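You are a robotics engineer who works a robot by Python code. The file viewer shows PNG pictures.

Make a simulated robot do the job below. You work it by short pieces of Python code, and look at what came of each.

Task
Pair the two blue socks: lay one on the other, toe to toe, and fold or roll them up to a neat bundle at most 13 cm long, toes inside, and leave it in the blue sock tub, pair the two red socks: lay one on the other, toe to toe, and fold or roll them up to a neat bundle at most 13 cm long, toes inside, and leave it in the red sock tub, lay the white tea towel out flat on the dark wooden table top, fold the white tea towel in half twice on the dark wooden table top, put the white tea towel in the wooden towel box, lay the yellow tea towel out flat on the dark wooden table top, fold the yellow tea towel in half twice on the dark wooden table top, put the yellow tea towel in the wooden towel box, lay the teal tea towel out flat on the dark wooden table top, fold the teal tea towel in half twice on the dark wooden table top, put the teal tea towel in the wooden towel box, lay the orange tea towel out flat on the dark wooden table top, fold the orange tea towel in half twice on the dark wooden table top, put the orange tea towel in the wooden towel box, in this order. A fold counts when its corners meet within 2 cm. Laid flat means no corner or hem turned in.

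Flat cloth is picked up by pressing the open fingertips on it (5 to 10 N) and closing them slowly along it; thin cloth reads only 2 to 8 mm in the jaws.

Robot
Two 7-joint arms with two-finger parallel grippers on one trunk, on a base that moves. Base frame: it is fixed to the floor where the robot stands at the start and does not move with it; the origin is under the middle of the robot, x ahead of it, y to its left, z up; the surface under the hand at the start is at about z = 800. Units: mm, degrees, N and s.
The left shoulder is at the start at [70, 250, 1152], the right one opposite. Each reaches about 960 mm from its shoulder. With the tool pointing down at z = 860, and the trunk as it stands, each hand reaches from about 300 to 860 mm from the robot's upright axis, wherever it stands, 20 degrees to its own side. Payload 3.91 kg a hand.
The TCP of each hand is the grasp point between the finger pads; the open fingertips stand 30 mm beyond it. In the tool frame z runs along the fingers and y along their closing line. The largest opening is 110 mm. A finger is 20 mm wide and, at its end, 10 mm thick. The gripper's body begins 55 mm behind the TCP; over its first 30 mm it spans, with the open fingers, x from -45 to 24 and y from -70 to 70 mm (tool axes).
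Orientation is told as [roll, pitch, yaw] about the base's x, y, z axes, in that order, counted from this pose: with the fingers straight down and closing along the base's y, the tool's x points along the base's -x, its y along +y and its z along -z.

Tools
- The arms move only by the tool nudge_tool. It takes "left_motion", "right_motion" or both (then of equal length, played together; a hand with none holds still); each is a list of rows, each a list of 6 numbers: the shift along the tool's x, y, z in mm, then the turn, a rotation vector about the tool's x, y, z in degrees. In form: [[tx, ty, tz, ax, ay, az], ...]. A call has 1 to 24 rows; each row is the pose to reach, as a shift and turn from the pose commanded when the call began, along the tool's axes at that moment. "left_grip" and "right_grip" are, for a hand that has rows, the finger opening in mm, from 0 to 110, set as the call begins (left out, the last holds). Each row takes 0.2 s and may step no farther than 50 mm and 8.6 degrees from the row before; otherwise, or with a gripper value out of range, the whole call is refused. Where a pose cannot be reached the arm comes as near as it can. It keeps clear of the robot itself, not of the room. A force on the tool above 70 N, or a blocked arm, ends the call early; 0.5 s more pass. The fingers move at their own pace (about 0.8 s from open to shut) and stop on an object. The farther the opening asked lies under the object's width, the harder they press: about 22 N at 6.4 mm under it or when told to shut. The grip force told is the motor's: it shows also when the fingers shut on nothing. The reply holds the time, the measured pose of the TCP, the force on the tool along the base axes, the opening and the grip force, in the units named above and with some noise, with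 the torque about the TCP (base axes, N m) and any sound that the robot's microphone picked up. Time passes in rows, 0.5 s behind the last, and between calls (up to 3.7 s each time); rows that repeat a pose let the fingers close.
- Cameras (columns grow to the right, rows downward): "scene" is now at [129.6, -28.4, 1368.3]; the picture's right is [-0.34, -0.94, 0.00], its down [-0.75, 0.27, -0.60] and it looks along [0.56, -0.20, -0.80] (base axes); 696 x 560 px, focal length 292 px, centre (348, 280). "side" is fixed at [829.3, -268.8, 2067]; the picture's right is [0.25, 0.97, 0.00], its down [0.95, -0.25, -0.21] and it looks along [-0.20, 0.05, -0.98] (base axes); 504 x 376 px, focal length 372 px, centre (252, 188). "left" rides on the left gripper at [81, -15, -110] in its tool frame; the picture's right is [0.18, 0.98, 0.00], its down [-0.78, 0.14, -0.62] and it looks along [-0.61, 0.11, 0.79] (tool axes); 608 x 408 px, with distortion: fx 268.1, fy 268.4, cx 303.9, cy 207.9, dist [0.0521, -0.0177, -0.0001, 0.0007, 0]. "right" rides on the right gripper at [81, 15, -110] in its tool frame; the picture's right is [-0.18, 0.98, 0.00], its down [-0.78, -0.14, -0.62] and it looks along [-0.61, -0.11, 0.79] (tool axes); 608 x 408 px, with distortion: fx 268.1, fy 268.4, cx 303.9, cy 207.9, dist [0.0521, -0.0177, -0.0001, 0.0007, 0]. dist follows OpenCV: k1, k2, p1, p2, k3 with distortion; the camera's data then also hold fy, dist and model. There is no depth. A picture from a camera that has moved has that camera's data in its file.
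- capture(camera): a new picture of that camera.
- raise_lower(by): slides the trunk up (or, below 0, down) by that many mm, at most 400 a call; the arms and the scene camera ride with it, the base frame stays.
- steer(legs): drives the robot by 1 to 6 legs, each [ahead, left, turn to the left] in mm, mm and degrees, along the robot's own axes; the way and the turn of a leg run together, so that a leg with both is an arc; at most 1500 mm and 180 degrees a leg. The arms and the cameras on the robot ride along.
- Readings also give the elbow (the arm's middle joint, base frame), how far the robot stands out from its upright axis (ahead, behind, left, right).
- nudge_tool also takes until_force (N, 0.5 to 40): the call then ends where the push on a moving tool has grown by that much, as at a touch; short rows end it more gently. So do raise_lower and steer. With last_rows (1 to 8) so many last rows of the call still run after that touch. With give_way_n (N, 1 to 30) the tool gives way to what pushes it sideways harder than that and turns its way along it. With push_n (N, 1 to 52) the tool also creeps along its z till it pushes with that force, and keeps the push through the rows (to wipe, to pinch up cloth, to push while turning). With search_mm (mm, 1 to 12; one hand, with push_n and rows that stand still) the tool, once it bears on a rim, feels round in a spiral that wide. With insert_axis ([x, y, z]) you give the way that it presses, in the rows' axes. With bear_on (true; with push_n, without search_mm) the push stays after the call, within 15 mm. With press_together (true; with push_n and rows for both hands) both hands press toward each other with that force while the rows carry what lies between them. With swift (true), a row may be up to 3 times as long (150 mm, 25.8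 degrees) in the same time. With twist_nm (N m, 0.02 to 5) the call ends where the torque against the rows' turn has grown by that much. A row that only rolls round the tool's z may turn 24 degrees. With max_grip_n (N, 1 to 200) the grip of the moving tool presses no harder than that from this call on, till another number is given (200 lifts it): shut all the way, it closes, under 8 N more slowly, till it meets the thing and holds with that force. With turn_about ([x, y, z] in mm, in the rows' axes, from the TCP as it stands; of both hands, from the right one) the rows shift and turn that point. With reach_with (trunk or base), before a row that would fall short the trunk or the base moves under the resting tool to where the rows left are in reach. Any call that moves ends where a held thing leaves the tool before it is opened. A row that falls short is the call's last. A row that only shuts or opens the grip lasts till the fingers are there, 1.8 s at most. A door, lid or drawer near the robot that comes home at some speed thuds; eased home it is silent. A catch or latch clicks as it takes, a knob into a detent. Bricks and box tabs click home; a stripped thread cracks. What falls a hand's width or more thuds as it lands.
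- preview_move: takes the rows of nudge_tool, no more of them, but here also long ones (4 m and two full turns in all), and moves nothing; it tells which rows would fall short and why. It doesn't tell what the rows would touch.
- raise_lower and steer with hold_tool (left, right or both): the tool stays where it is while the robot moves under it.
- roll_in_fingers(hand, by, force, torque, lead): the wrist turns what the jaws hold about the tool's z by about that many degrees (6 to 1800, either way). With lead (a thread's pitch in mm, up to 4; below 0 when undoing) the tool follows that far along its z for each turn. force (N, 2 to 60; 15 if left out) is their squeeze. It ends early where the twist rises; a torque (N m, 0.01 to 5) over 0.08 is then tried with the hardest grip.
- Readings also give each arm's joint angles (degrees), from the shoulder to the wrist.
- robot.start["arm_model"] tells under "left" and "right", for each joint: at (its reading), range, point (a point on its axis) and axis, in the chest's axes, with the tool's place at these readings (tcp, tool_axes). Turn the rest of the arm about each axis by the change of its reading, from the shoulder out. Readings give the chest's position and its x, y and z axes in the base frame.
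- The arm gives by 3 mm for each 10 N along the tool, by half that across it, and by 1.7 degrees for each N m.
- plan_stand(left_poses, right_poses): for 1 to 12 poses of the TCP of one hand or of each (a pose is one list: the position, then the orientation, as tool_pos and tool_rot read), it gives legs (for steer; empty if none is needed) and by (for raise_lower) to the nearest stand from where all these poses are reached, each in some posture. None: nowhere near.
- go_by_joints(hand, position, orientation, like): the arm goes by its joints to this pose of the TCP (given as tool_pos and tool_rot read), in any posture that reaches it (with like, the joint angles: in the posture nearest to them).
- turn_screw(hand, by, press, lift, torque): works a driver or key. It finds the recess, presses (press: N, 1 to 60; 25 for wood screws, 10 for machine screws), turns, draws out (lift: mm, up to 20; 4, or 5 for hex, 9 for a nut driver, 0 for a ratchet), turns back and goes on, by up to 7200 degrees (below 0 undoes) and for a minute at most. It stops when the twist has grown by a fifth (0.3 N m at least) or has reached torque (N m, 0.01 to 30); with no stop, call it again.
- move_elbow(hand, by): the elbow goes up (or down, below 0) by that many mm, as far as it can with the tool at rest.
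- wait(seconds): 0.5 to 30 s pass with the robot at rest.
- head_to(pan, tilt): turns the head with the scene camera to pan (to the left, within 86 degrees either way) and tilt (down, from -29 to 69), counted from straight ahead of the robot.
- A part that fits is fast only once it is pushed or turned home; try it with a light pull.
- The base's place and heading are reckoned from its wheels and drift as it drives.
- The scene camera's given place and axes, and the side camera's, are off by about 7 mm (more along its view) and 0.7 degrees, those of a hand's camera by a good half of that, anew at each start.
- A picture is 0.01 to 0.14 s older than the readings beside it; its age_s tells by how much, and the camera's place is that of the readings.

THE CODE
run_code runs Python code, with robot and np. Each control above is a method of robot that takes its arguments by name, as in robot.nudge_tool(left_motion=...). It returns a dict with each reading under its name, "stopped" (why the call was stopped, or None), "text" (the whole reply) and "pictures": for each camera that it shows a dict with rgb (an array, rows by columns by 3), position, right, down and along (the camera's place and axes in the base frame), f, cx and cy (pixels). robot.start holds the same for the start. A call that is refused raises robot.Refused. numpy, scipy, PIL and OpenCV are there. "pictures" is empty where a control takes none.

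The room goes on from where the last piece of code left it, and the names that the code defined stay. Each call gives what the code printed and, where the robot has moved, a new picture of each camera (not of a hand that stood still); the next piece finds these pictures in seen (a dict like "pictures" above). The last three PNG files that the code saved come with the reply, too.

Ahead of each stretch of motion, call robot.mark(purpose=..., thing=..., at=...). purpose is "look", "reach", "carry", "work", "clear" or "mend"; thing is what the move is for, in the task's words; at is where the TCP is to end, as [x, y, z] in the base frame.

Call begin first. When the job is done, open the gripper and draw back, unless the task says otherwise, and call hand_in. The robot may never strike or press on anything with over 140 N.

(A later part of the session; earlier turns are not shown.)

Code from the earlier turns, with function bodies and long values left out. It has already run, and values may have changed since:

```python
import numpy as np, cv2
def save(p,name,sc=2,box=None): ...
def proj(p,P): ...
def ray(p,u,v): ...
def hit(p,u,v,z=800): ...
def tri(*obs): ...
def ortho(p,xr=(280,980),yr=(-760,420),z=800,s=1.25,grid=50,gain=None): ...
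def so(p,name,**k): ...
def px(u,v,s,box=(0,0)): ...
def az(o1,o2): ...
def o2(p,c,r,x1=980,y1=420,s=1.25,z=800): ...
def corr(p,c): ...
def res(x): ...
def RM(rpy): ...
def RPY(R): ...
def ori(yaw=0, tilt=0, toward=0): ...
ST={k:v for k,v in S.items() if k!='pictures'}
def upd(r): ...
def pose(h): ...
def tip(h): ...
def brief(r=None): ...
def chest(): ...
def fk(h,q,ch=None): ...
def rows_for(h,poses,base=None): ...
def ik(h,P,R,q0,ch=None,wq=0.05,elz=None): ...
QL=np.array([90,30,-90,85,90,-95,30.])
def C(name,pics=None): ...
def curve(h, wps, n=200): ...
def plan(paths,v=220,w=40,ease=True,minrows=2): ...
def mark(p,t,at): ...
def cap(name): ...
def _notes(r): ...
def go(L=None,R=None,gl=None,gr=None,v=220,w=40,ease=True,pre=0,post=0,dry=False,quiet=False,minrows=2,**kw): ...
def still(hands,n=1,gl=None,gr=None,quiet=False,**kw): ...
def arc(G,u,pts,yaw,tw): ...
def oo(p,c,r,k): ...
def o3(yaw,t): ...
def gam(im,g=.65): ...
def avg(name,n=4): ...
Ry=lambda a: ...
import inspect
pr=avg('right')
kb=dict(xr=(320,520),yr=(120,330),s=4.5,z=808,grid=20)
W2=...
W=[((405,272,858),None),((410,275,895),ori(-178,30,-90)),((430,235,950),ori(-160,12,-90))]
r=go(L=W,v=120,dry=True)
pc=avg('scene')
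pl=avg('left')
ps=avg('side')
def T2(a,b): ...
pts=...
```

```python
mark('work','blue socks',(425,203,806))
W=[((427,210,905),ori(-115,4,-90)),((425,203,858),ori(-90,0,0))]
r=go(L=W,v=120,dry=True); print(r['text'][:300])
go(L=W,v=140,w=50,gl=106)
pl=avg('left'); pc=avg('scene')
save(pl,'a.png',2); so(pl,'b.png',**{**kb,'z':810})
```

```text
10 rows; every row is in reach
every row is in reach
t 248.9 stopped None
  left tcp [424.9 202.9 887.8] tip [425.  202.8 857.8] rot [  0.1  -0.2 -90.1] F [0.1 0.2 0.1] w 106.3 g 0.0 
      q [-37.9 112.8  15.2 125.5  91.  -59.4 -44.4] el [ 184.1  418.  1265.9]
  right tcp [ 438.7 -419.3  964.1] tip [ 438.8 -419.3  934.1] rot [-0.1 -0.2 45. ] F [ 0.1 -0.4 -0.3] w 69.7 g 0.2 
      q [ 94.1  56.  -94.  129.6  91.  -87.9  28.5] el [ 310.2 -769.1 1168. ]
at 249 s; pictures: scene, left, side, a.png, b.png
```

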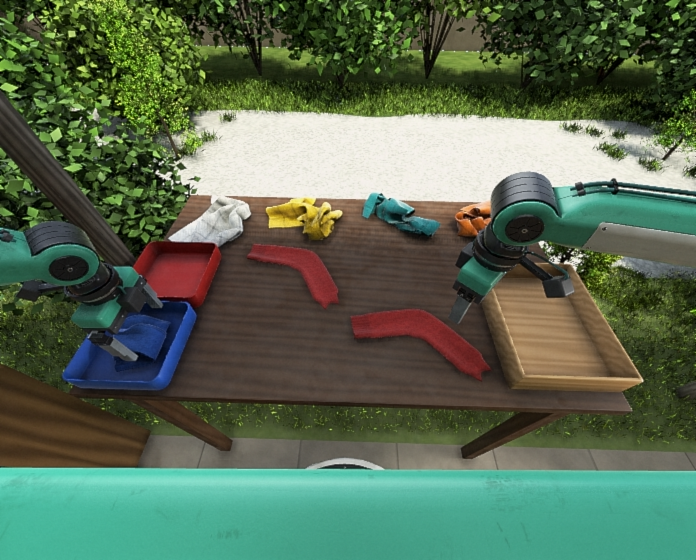

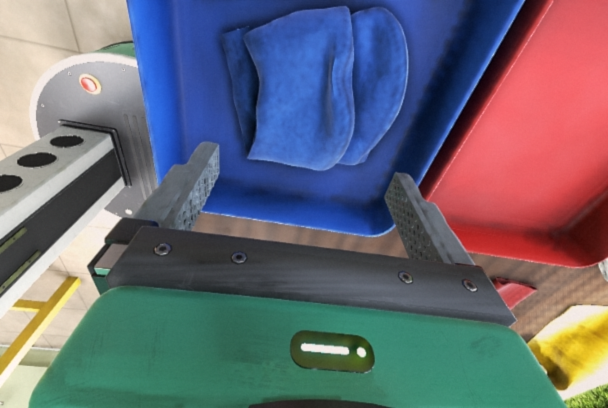

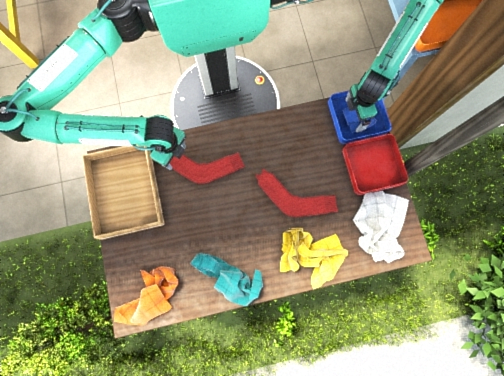

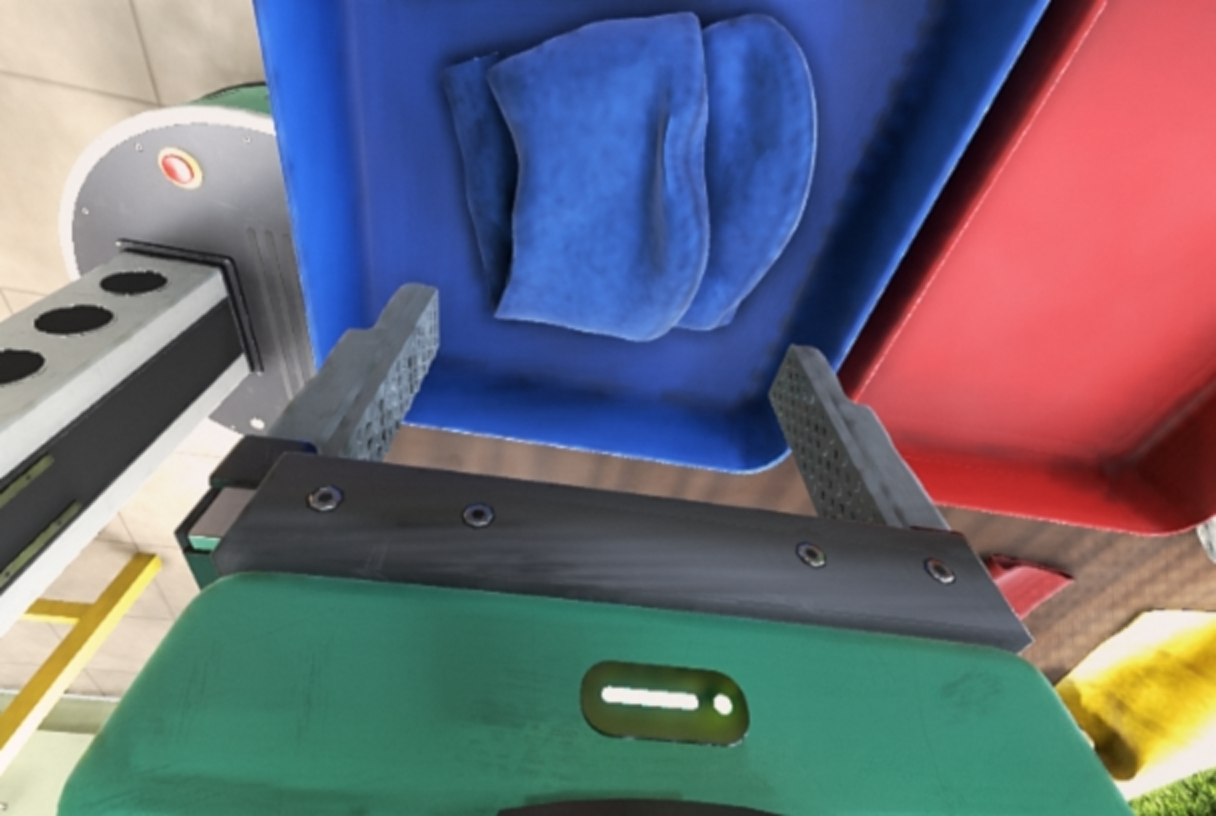

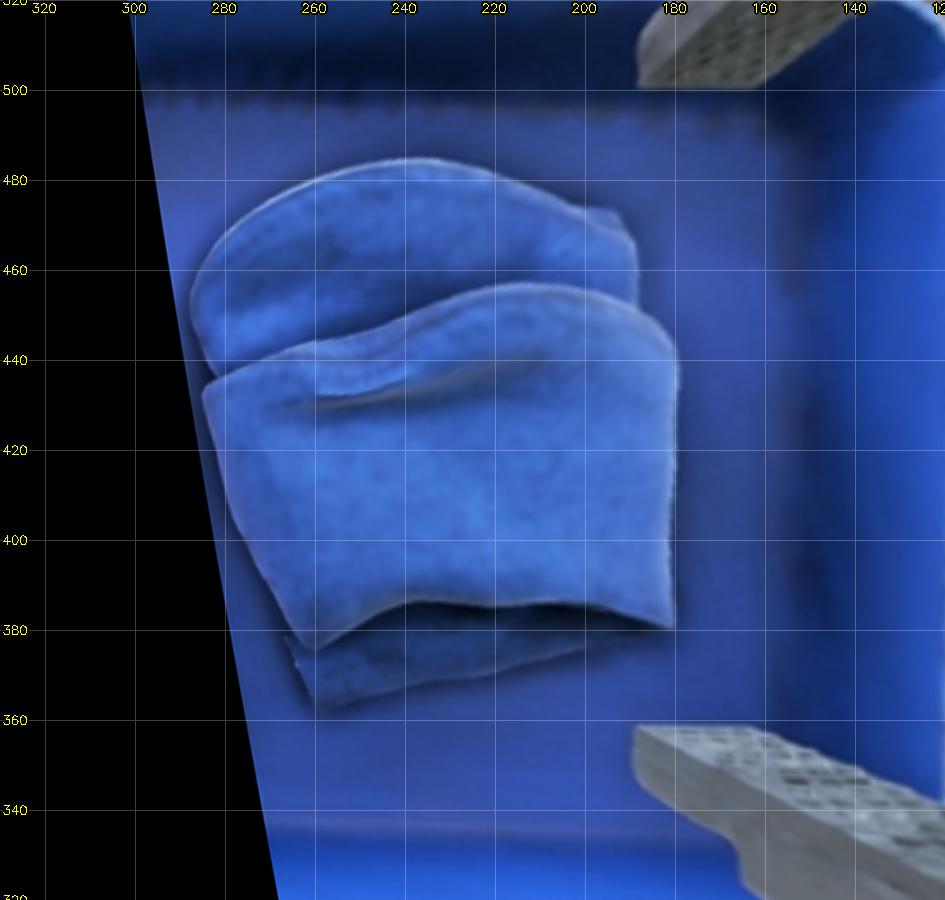

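```python
r=go(L=[((424.5,206,801),ori(-90,0,0))],v=40,ease=False,until_force=2.5)
still(['left'],1,gl=70)
pl=avg('left'); pc=avg('scene')
save(pl,'a.png',2); save(gam(pc['rgb'],0.7),'b.png',7,(50,260,210,400))
```

```text
NOTE ["stopped in row 8 (left hand): the force on the tool changed by as much as was asked; the commanded pose now lies on the row's line, as far along as the tool got"]
t 251.9 stopped stopped in row 8 (left hand): the force on the tool changed by as much as was asked; the commanded pose now lies on the row's line, as far along as the tool got
  left tcp [425.6 206.4 835.3] tip [425.5 206.4 805.3] rot [ -0.1   0.  -89.9] F [0.5 0.3 1.1] w 106.3 g 0.0 
      q [-48.  115.5  16.  122.8  86.  -51.9 -41.4] el [ 214.9  409.9 1256.1]
  right tcp [ 438.5 -419.3  964.1] tip [ 438.6 -419.3  934.1] rot [-0.1 -0.2 45. ] F [ 0.2 -0.3 -0.1] w 69.7 g 0.1 
      q [ 94.1  56.  -94.  129.6  91.  -87.9  28.5] el [ 310.2 -769.1 1168. ]
t 252.7 stopped None
  left tcp [425.1 205.9 835.7] tip [425.2 205.9 805.7] rot [  0.1   0.  -89.9] F [0.1 0.2 0.6] w 67.6 g 0.2 
      q [-47.8 115.4  15.9 123.1  85.5 -51.8 -41.1] el [ 213.9  411.  1256.2]
  right tcp [ 438.5 -419.2  964.2] tip [ 438.6 -419.2  934.2] rot [-0.1 -0.2 45. ] F [ 0.  -0.2 -0.2] w 69.7 g 0.1 
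      q [ 94.1  56.  -94.  129.6  91.  -87.9  28.5] el [ 310.2 -769.1 1168. ]
at 253 s; pictures: scene, left, side, a.png, b.png
```

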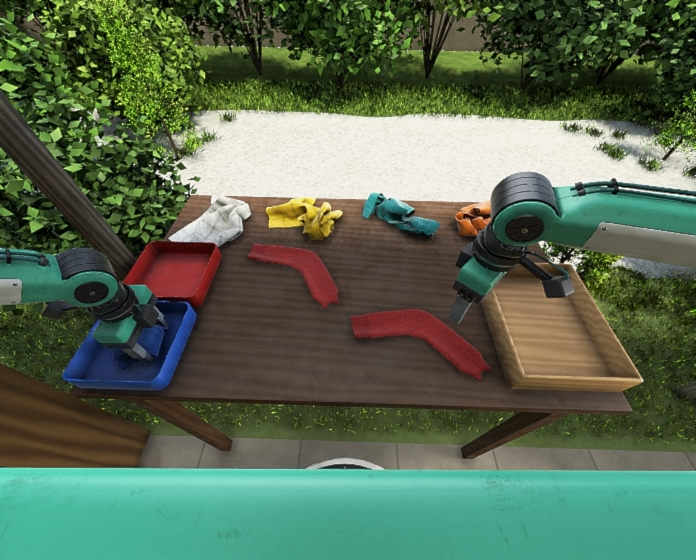

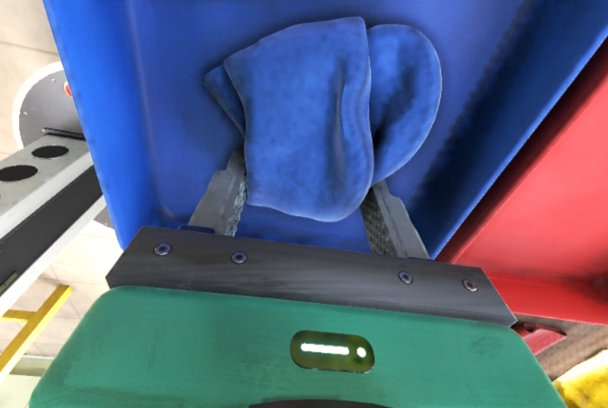

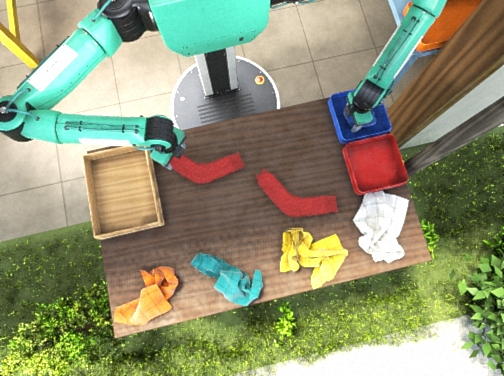

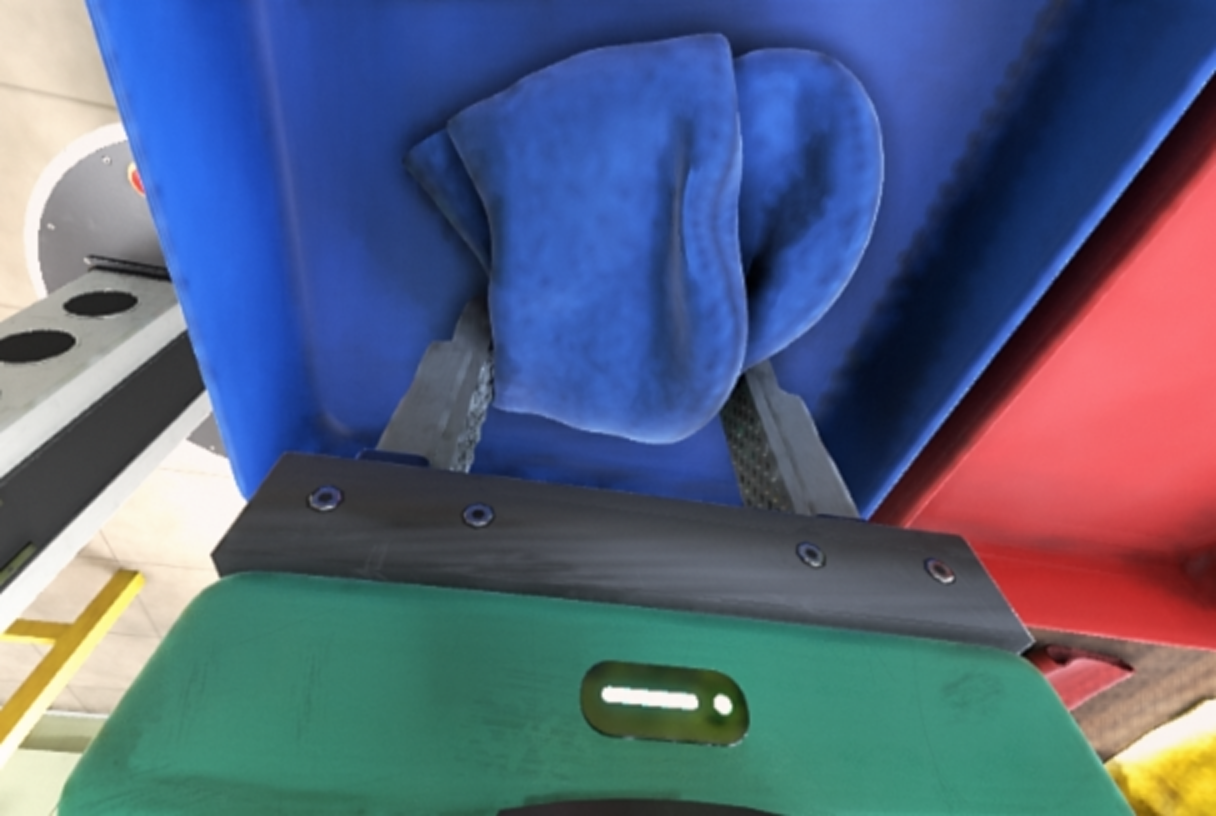

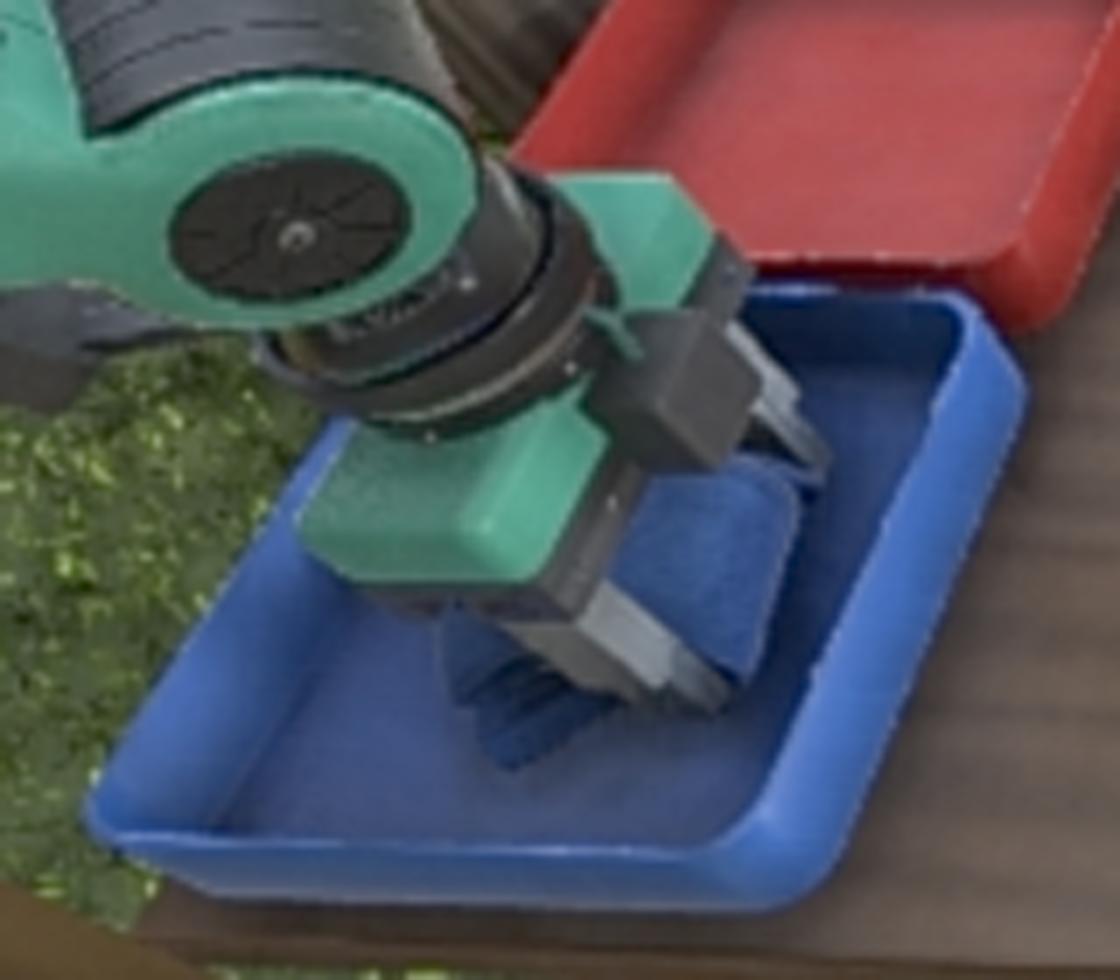

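```python
mark('clear','blue socks',(440,170,930))
still(['left'],1,gl=98,quiet=True)
go(L=[((425,205,870),None),((436,178,930),None)],v=160)
pl=avg('left'); pc=avg('scene'); ps=avg('side')
save(pl,'a.png',2); save(gam(pc['rgb'],0.7),'b.png',7,(50,260,210,400)); so(pl,'c.png',**{**kb,'z':812})
for j in robot.start['arm_model']['left']['joints'] if 'joints' in robot.start['arm_model']['left'] else []: print(j['range'])
print(robot.start['arm_model']['left'].keys())
```

```text
t 254.9 stopped None
  left tcp [435.9 177.7 959.9] tip [436.  177.9 929.9] rot [  0.1   0.3 -89.8] F [ 0.1  0.2 -0.1] w 97.5 g 0.0 
      q [-30.9 117.1  19.2 126.6 100.6 -65.2 -43.8] el [ 183.   405.  1303.8]
  right tcp [ 438.7 -419.3  964. ] tip [ 438.8 -419.3  934. ] rot [-0.1 -0.2 45. ] F [ 0.  -0.2 -0.1] w 69.7 g 0.0 
      q [ 94.1  55.9 -94.  129.6  91.  -87.9  28.5] el [ 310.2 -769.1 1168. ]
dict_keys(['at', 'range', 'point', 'axis', 'slides', 'tcp', 'tool_axes'])
at 255 s; pictures: scene, left, side, a.png, b.png, c.png
```

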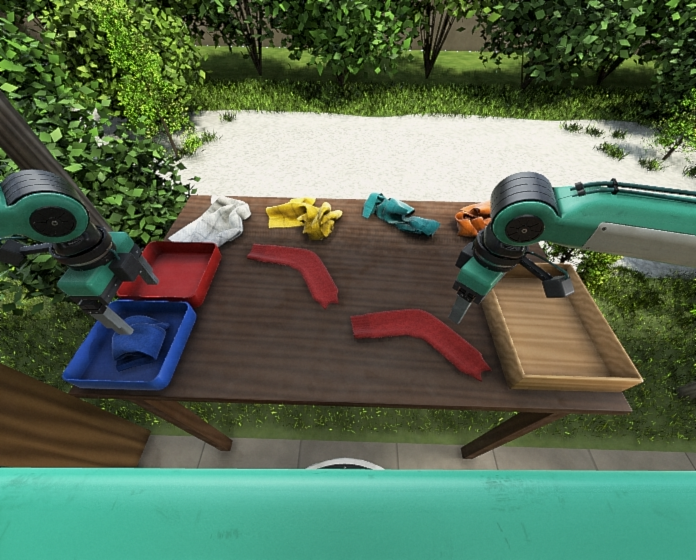

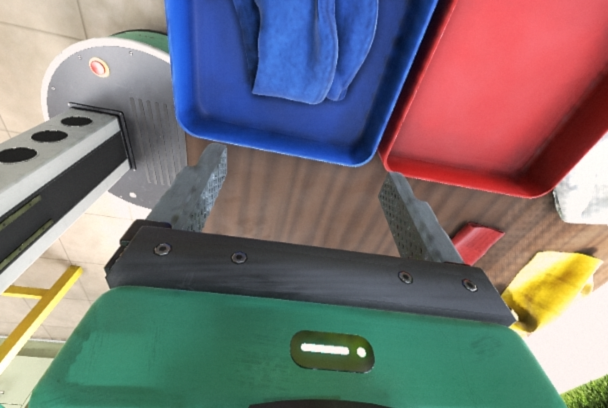

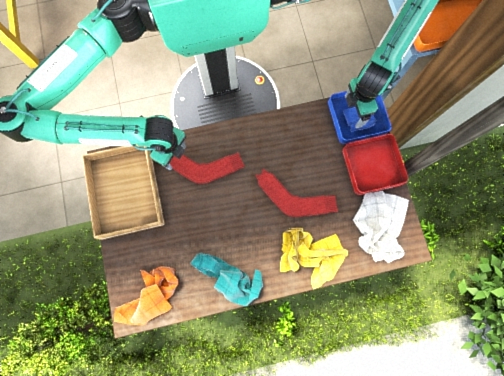

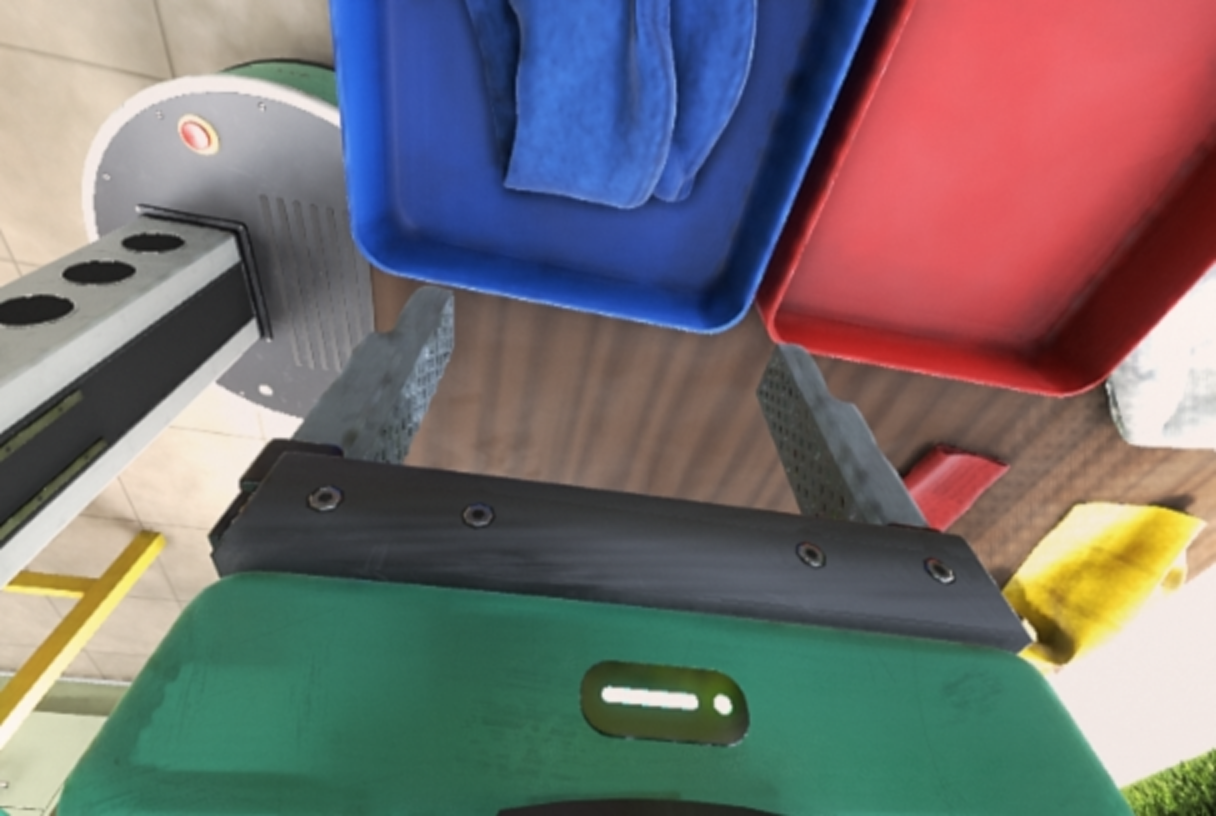

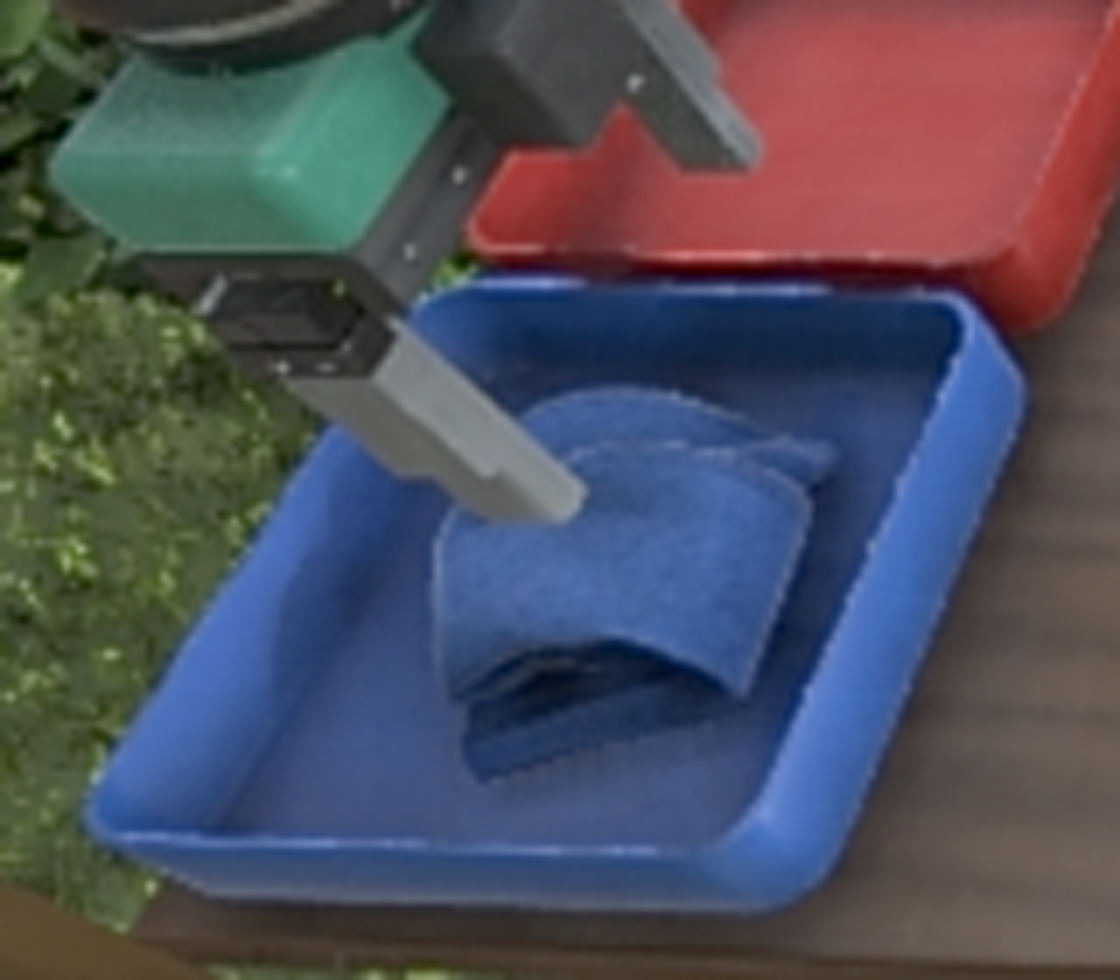

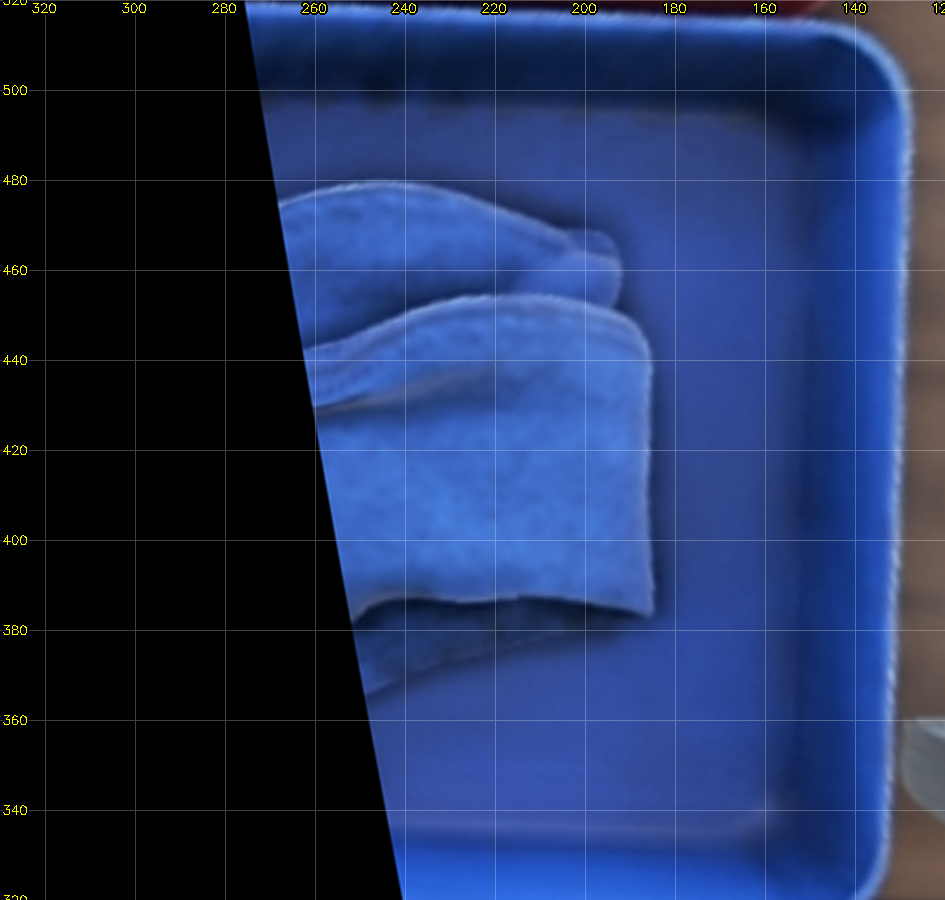

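```python
print(hit(pc,*px(835,452,7,(50,260)),807).round(), hit(pc,*px(482,785,7,(50,260)),803).round())
print(np.round(robot.start['arm_model']['left']['range']))
kr=dict(xr=(320,760),yr=(-520,120),s=2,z=803,grid=20)
so(pc,'a.png',**kr); so(ps,'b.png',**kr)
```

```text
[467. 194. 807.] [360. 254. 803.]
[[ -66.  170.]
 [ -23.  147.]
 [-147.  147.]
 [   2.  144.]
 [-164.  164.]
 [-115.  115.]
 [-172.  172.]]
at 255 s; pictures: a.png, b.png
```

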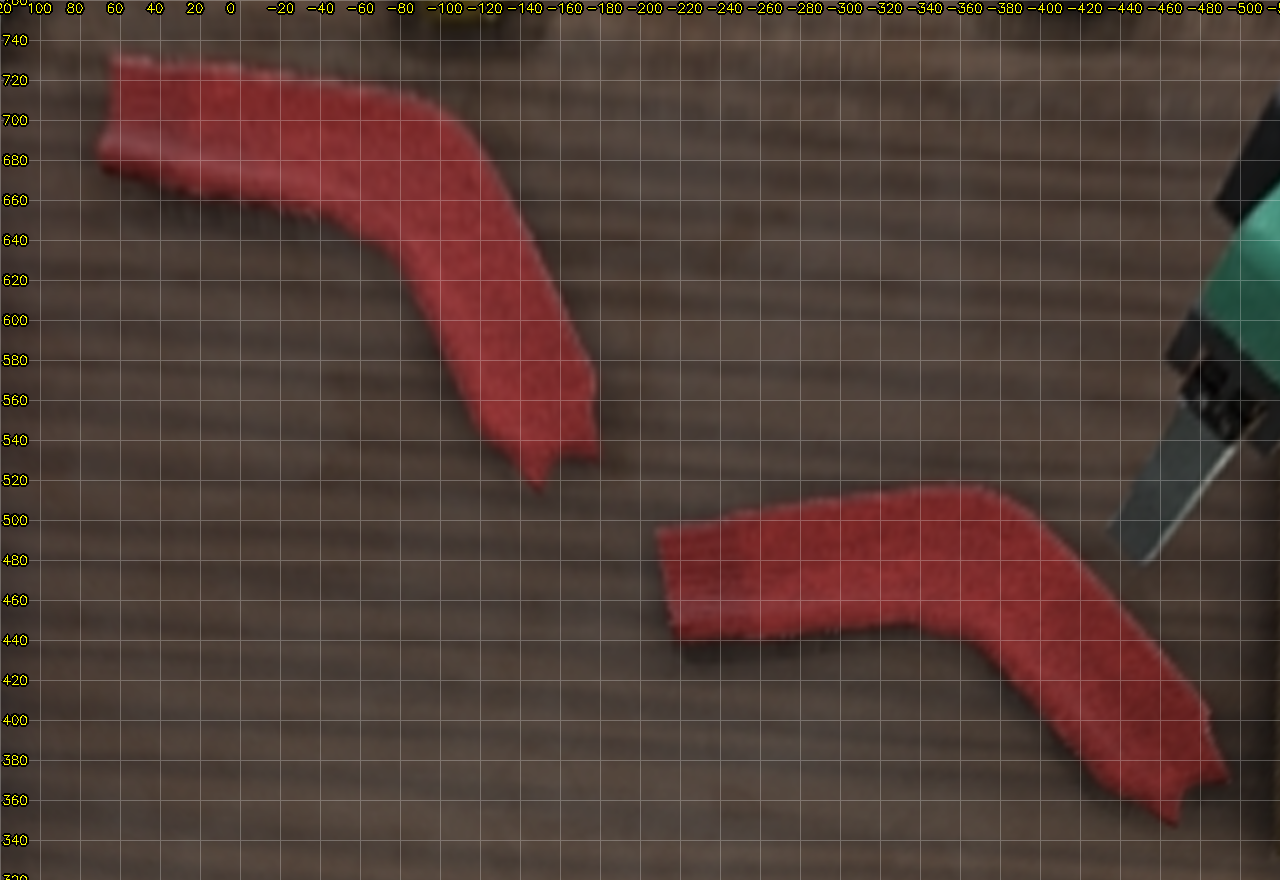

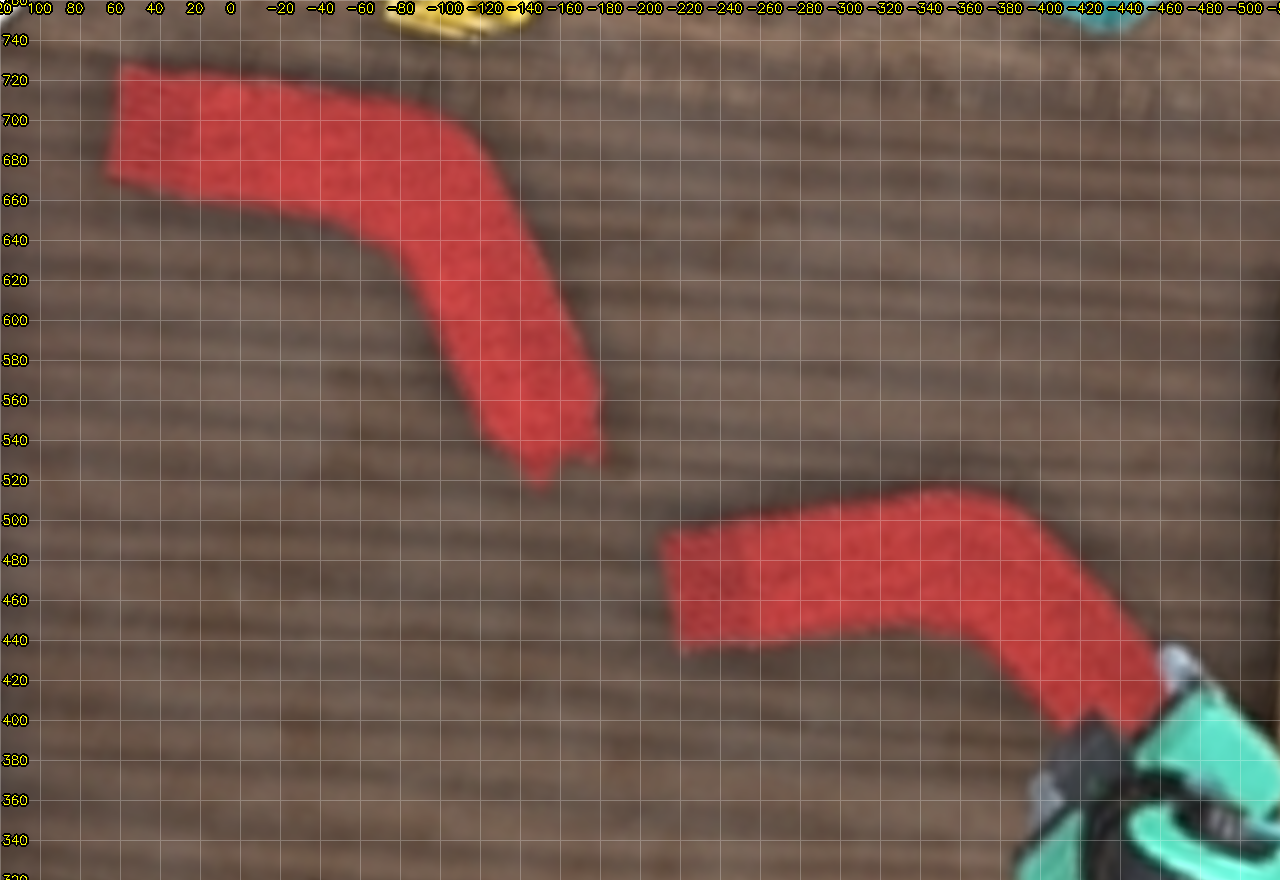

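```python
def rot2(a): a=np.radians(a); return np.array([[np.cos(a),-np.sin(a)],[np.sin(a),np.cos(a)]])
Nc,Nt=np.array([465.5,-214.5]),np.array([358.5,-482.]); Fc,Ft=np.array([701,65.]),np.array([522,-165.5])
ang=np.degrees(np.arctan2(*(Ft-Fc)[::-1])-np.arctan2(*(Nt-Nc)[::-1])); print(ang)
NF=lambda p: (Fc+Ft)/2+rot2(ang)@(np.array(p)-(Nc+Nt)/2)
gL,gR=np.array([474,-274.]),np.array([404,-445.]); print(NF(gL),NF(gR),NF((513,-380)),NF((446,-355)))
r=go(L=[((450,60,930),None),((474,-274,880),ori(-82.5,0,0))],dry=True); print(r['text'][:700])
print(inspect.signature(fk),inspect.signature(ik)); print(ST.keys())
```

```text
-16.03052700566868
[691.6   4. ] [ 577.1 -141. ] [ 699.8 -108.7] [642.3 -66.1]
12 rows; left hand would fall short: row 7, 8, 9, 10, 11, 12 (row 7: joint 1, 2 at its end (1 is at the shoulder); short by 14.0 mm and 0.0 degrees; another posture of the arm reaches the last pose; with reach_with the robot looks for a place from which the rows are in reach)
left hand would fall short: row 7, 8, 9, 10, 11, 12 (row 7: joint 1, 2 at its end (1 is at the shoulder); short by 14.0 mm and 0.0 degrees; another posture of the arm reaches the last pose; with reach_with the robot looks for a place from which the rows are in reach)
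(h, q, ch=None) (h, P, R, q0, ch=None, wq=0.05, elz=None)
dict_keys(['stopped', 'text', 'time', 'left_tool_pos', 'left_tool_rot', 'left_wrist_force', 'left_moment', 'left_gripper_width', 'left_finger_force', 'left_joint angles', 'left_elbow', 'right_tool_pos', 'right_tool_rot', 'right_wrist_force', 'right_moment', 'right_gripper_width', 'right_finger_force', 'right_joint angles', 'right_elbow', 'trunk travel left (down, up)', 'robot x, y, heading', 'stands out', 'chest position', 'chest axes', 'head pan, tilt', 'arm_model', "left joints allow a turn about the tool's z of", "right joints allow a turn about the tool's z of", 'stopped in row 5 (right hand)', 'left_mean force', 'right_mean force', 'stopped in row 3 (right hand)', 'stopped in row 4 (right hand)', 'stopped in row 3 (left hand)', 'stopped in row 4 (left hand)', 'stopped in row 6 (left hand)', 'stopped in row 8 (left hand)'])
at 255 s; pictures: scene, side
```

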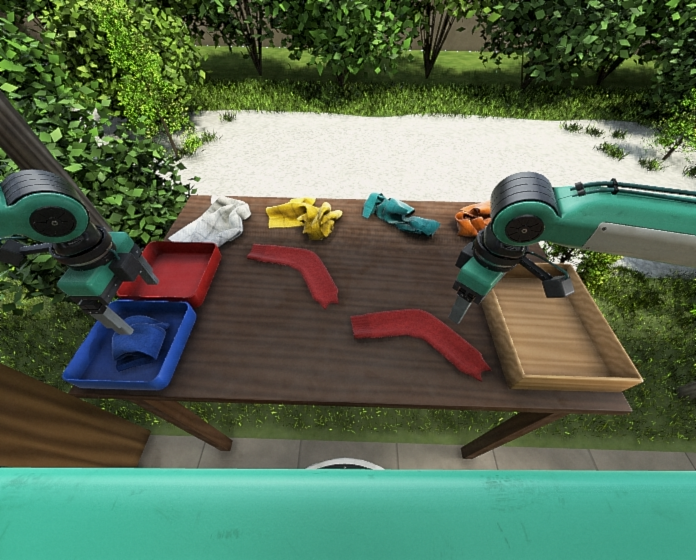

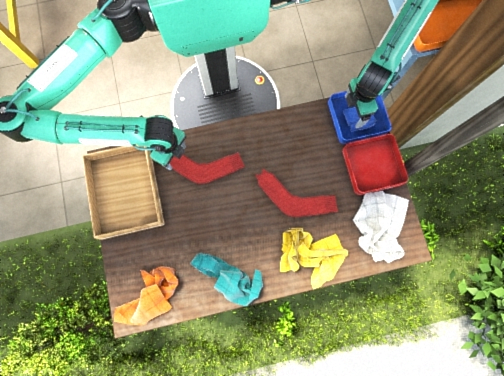

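```python
q0=np.array(ST['left_joint angles'])
out=fk('left',q0); print([np.round(o,1) if hasattr(o,'shape') else o for o in out])
for tgt in [(474,-230,930),(474,-200,940),(470,-100,950)]:
    res=ik('left',np.array(tgt)+np.array([0,0,30]),ori(-82.5,0,0),np.array(QL,float),elz=1170)
    print(tgt,res)
```

```text
[array([432.4, 179.1, 961.5]), array([[-0.,  1.,  0.],
       [ 1.,  0.,  0.],
       [ 0.,  0., -1.]]), array([[  69.7,  -22.1, 1152. ],
       [  69.7,   53.5, 1151.9],
       [  97.7,  160.4, 1198.7],
       [ 182.5,  406.8, 1303.2],
       [ 272.5,  342.1, 1257.1],
       [ 431.4,  178.1, 1151.5],
       [ 431.8,  178.4, 1096.5]]), array([[-0. , -1. ,  0. ],
       [ 0.9, -0. , -0.5],
       [-0.2, -0.9, -0.4],
       [-0.1,  0.4, -0.9],
       [-0.6,  0.7,  0.4],
       [-0.7, -0.7, -0. ],
       [-0. , -0. ,  1. ]])]
(474, -230, 930) (array([ 92.8,  15.3, -93.4, 106.4,  91.9, -86.8,   8.5]), 0.013306458943544817, array([[  69.7,  -22.1, 1152. ],
       [  69.7,   53.5, 1151.9],
       [ 185.4,   85.2, 1157.5],
       [ 460.4,  139.7, 1169.9],
       [ 478.4,   21.1, 1164.1],
       [ 474. , -230.1, 1150. ],
       [ 474.1, -230.1, 1095. ]]))
(474, -200, 940) (array([ 92.8,  19.7, -91.9, 109.6,  92.2, -88.3,   7.3]), 0.014565906788393363, array([[  69.7,  -22.1, 1152. ],
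       [  69.7,   53.5, 1151.9],
       [ 182.6,   94. , 1157.3],
       [ 452.6,  169.7, 1169.9],
       [ 473.1,   51.4, 1167.4],
       [ 474. , -200.1, 1160. ],
       [ 474.1, -200.1, 1105. ]]))
(470, -100, 950) (array([ 93.1,  34.8, -90.7, 118.4,  92.8, -89.9,   1.1]), 0.023634713797643005, array([[  69.7,  -22.1, 1152. ],
       [  69.7,   53.5, 1151.9],
       [ 168.1,  122. , 1157.1],
       [ 409.1,  265.4, 1169.9],
       [ 442.1,  150. , 1170.7],
       [ 470. , -100.1, 1170. ],
       [ 470.1, -100.1, 1115. ]]))
at 255 s; pictures: none, as the robot has not moved
```

```python
q1=ik('left',np.array([474,-230,960.]),ori(-82.5,0,0),np.array(QL,float),elz=1170)[0]
for a in np.linspace(0,1,11):
    P,R,pts,ax=fk('left',q0+(q1-q0)*a); print(round(a,1),(P+30*R[:,2]).round(),np.round(RPY(R)),pts[3].round())
```

```text
0.0 [433. 179. 932.] [  0.   0. -90.] [ 182.  407. 1303.]
0.1 [427. 220. 926.] [  1.  -5. -75.] [ 126.  436. 1258.]
0.2 [423. 228. 906.] [ -2. -12. -64.] [  95.  451. 1195.]
0.3 [430. 204. 881.] [ -8. -18. -55.] [  92.  452. 1125.]
0.4 [447. 151. 862.] [-15. -23. -50.] [ 120.  440. 1060.]
0.5 [468.  79. 856.] [-21. -26. -50.] [ 172.  414. 1012.]
0.6 [483.  -4. 866.] [-24. -26. -54.] [241. 377. 989.]
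0.7 [488. -85. 885.] [-23. -24. -61.] [316. 328. 996.]
0.8 [ 483. -153.  904.] [-18. -19. -70.] [ 384.  271. 1032.]
0.9 [ 475. -203.  919.] [-11. -11. -78.] [ 435.  207. 1093.]
1.0 [ 474. -230.  930.] [  0.   0. -82.] [ 460.  140. 1170.]
at 255 s; pictures: none, as the robot has not moved
```

```python
RL=ori(-82.5,0,0); RR=ori(42,0,0)
mark('reach','red socks',(474,-274,850))
go(L=[((452,105,965),RL)],R=[((410,-441,905),RR)],gl=36,gr=36,v=200,quiet=True)
q0=np.array(ST['left_joint angles'])
q1=ik('left',np.array([474,-235,955.]),RL,np.array(QL,float),elz=1170)[0]
print(min((lambda o:(o[0]+30*o[1][:,2])[2])(fk('left',q0+(q1-q0)*a)) for a in np.linspace(0,1,21)))
r=upd(robot.go_by_joints(hand='left',position=[474,-235,955],orientation=[0,0,-82.5],like=[float(x) for x in q1]))
brief()
go(L=[((474,-274,850),RL)],R=[((404,-445,855),RR)],v=160)
pl=avg('left'); pr=avg('right')
kn=dict(xr=(330,540),yr=(-510,-190),s=3.5,z=803,grid=20)
so(pl,'a.png',**kn); so(pr,'b.png',**kn)
```

```text
878.3074062284232
Traceback (most recent call last):
  File "code85", line 7, in <module>
    r=upd(robot.go_by_joints(hand='left',position=[474,-235,955],orientation=[0,0,-82.5],like=[float(x) for x in q1]))
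          ~~~~~~~~~~~~~~~~~~^^^^^^^^^^^^^^^^^^^^^^^^^^^^^^^^^^^^^^^^^^^^^^^^^^^^^^^^^^^^^^^^^^^^^^^^^^^^^^^^^^^^^^^^^
Refused: it found no way there; nothing moved
at 256 s; pictures: scene, right, left, side
```

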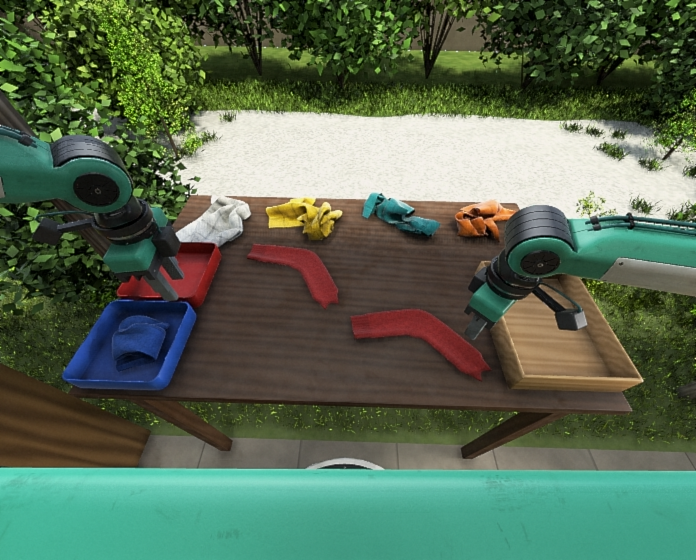

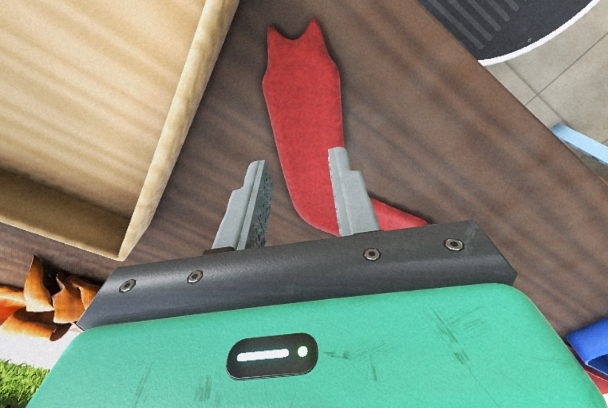

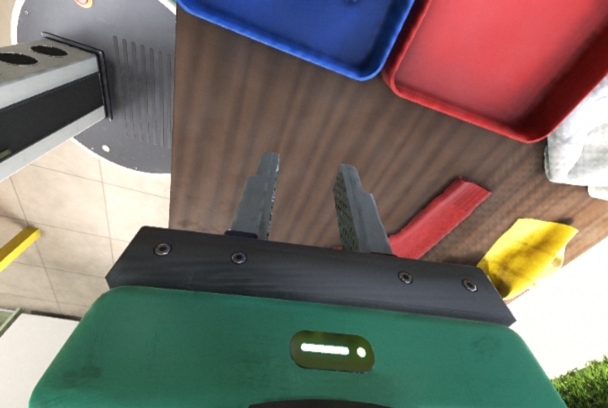

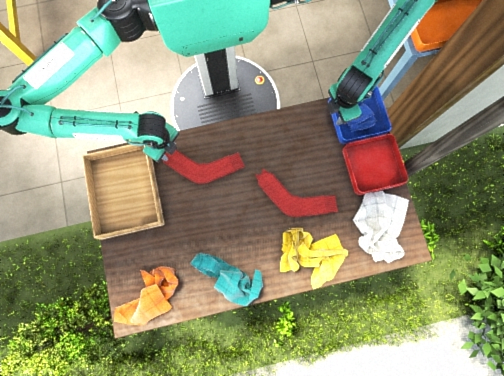

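```python
q0=np.array(ST['left_joint angles']); print(q0)
done=False
for tgt in [(472,-150,985),(470,-80,995),(465,-20,995),(460,40,995)]:
    q1=ik('left',np.array(tgt,float),RL,np.array(QL,float),elz=1170)[0]
    zmin=min((lambda o:(o[0]+30*o[1][:,2])[2])(fk('left',q0+(q1-q0)*a)) for a in np.linspace(0,1,21))
    print(tgt,q1.round(),zmin)
    try:
        r=upd(robot.go_by_joints(hand='left',position=list(tgt),orientation=[0,0,-82.5],like=[float(x) for x in q1])); done=True; break
    except robot.Refused as e: print(e)
brief()
```

```text
[-35.2 128.8  28.6 126.4 109.4 -62.  -29.9]
(472, -150, 985) [ 93.  27. -90. 114.  93. -91.   5.] 904.6992353491744
it found no way there; nothing moved
(470, -80, 995) [ 93.  38. -88. 119.  94. -92.  -1.] 917.8030320089175
t 262.2 stopped None
  left tcp [470.5 -80.5 995.3] tip [470.5 -80.6 965.3] rot [ -0.1  -0.1 -82.7] F [0.1 0.4 0.1] w 36.1 g 0.0 
      q [ 93.1  38.4 -87.7 120.3  94.2 -92.3  -0.5] el [ 395.9  284.  1170.1]
  right tcp [ 410.  -442.   934.8] tip [ 410.  -442.   904.8] rot [ 0.   0.  42.2] F [ 0.1 -0.4 -0.1] w 35.9 g 0.1 
      q [ 91.4  61.1 -96.3 134.4  86.7 -85.9  31.1] el [ 281.2 -789.1 1154.1]
at 262 s; pictures: scene, left, side
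```

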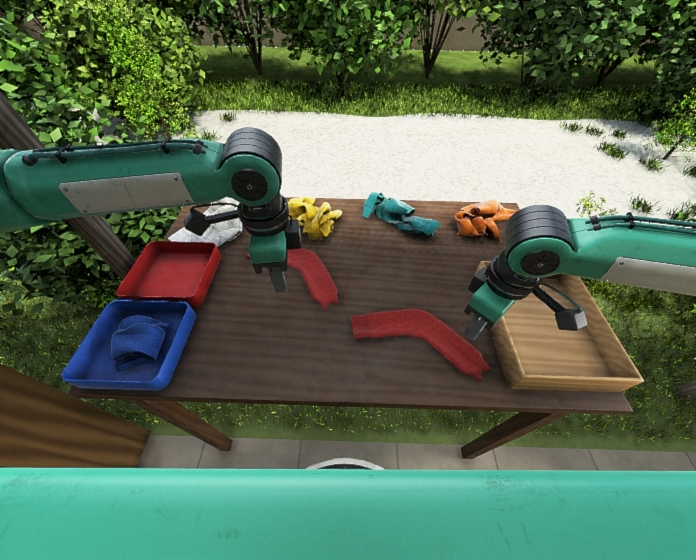

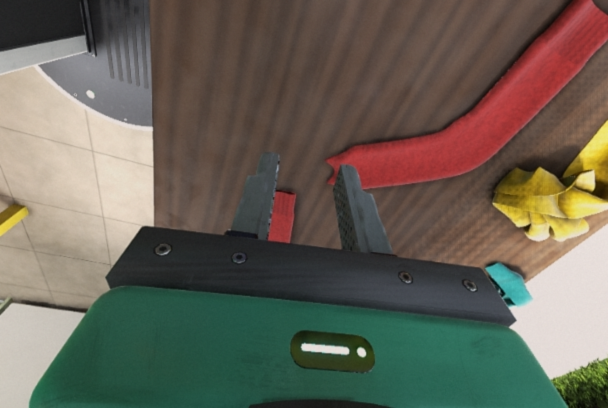

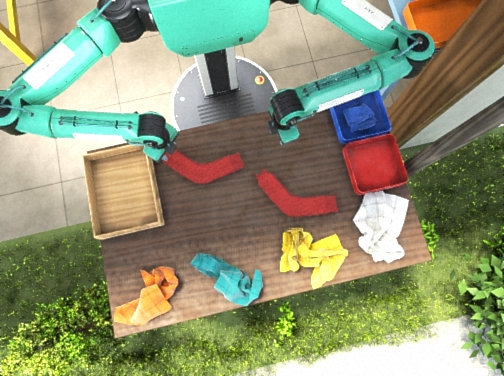

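```python
WL=[((474,-240,890),RL),((474,-272,835),RL)]; WR=[((406,-444,875),RR),((404,-445,840),RR)]
r=go(L=WL,R=WR,dry=True); print(r['text'][:300])
if 'every row' in r['text']:
    go(L=WL,R=WR,v=200)
    pl=avg('left'); pr=avg('right')
    kn=dict(xr=(330,540),yr=(-510,-190),s=3.5,z=803,grid=20)
    so(pl,'a.png',**kn); so(pr,'b.png',**kn)
```

```text
7 rows; every row is in reach
every row is in reach
t 264.0 stopped None
  left tcp [ 474.5 -271.6  863.7] tip [ 474.6 -271.4  833.7] rot [  0.2   0.3 -82.1] F [0.3 0.3 0.4] w 36.1 g 0.1 
      q [ 82.7   9.3 -96.6 100.7  81.1 -84.   10.2] el [ 464.9   97.  1099.2]
  right tcp [ 403.6 -445.3  870. ] tip [ 403.6 -445.3  840. ] rot [ 0.   0.1 41.7] F [ 0.4 -0.4 -0.2] w 35.9 g 0.2 
      q [  83.9   60.9 -100.4  133.5   76.8  -80.8   32.2] el [ 279.9 -788.9 1126.1]
at 264 s; pictures: scene, right, left, side, a.png, b.png
```

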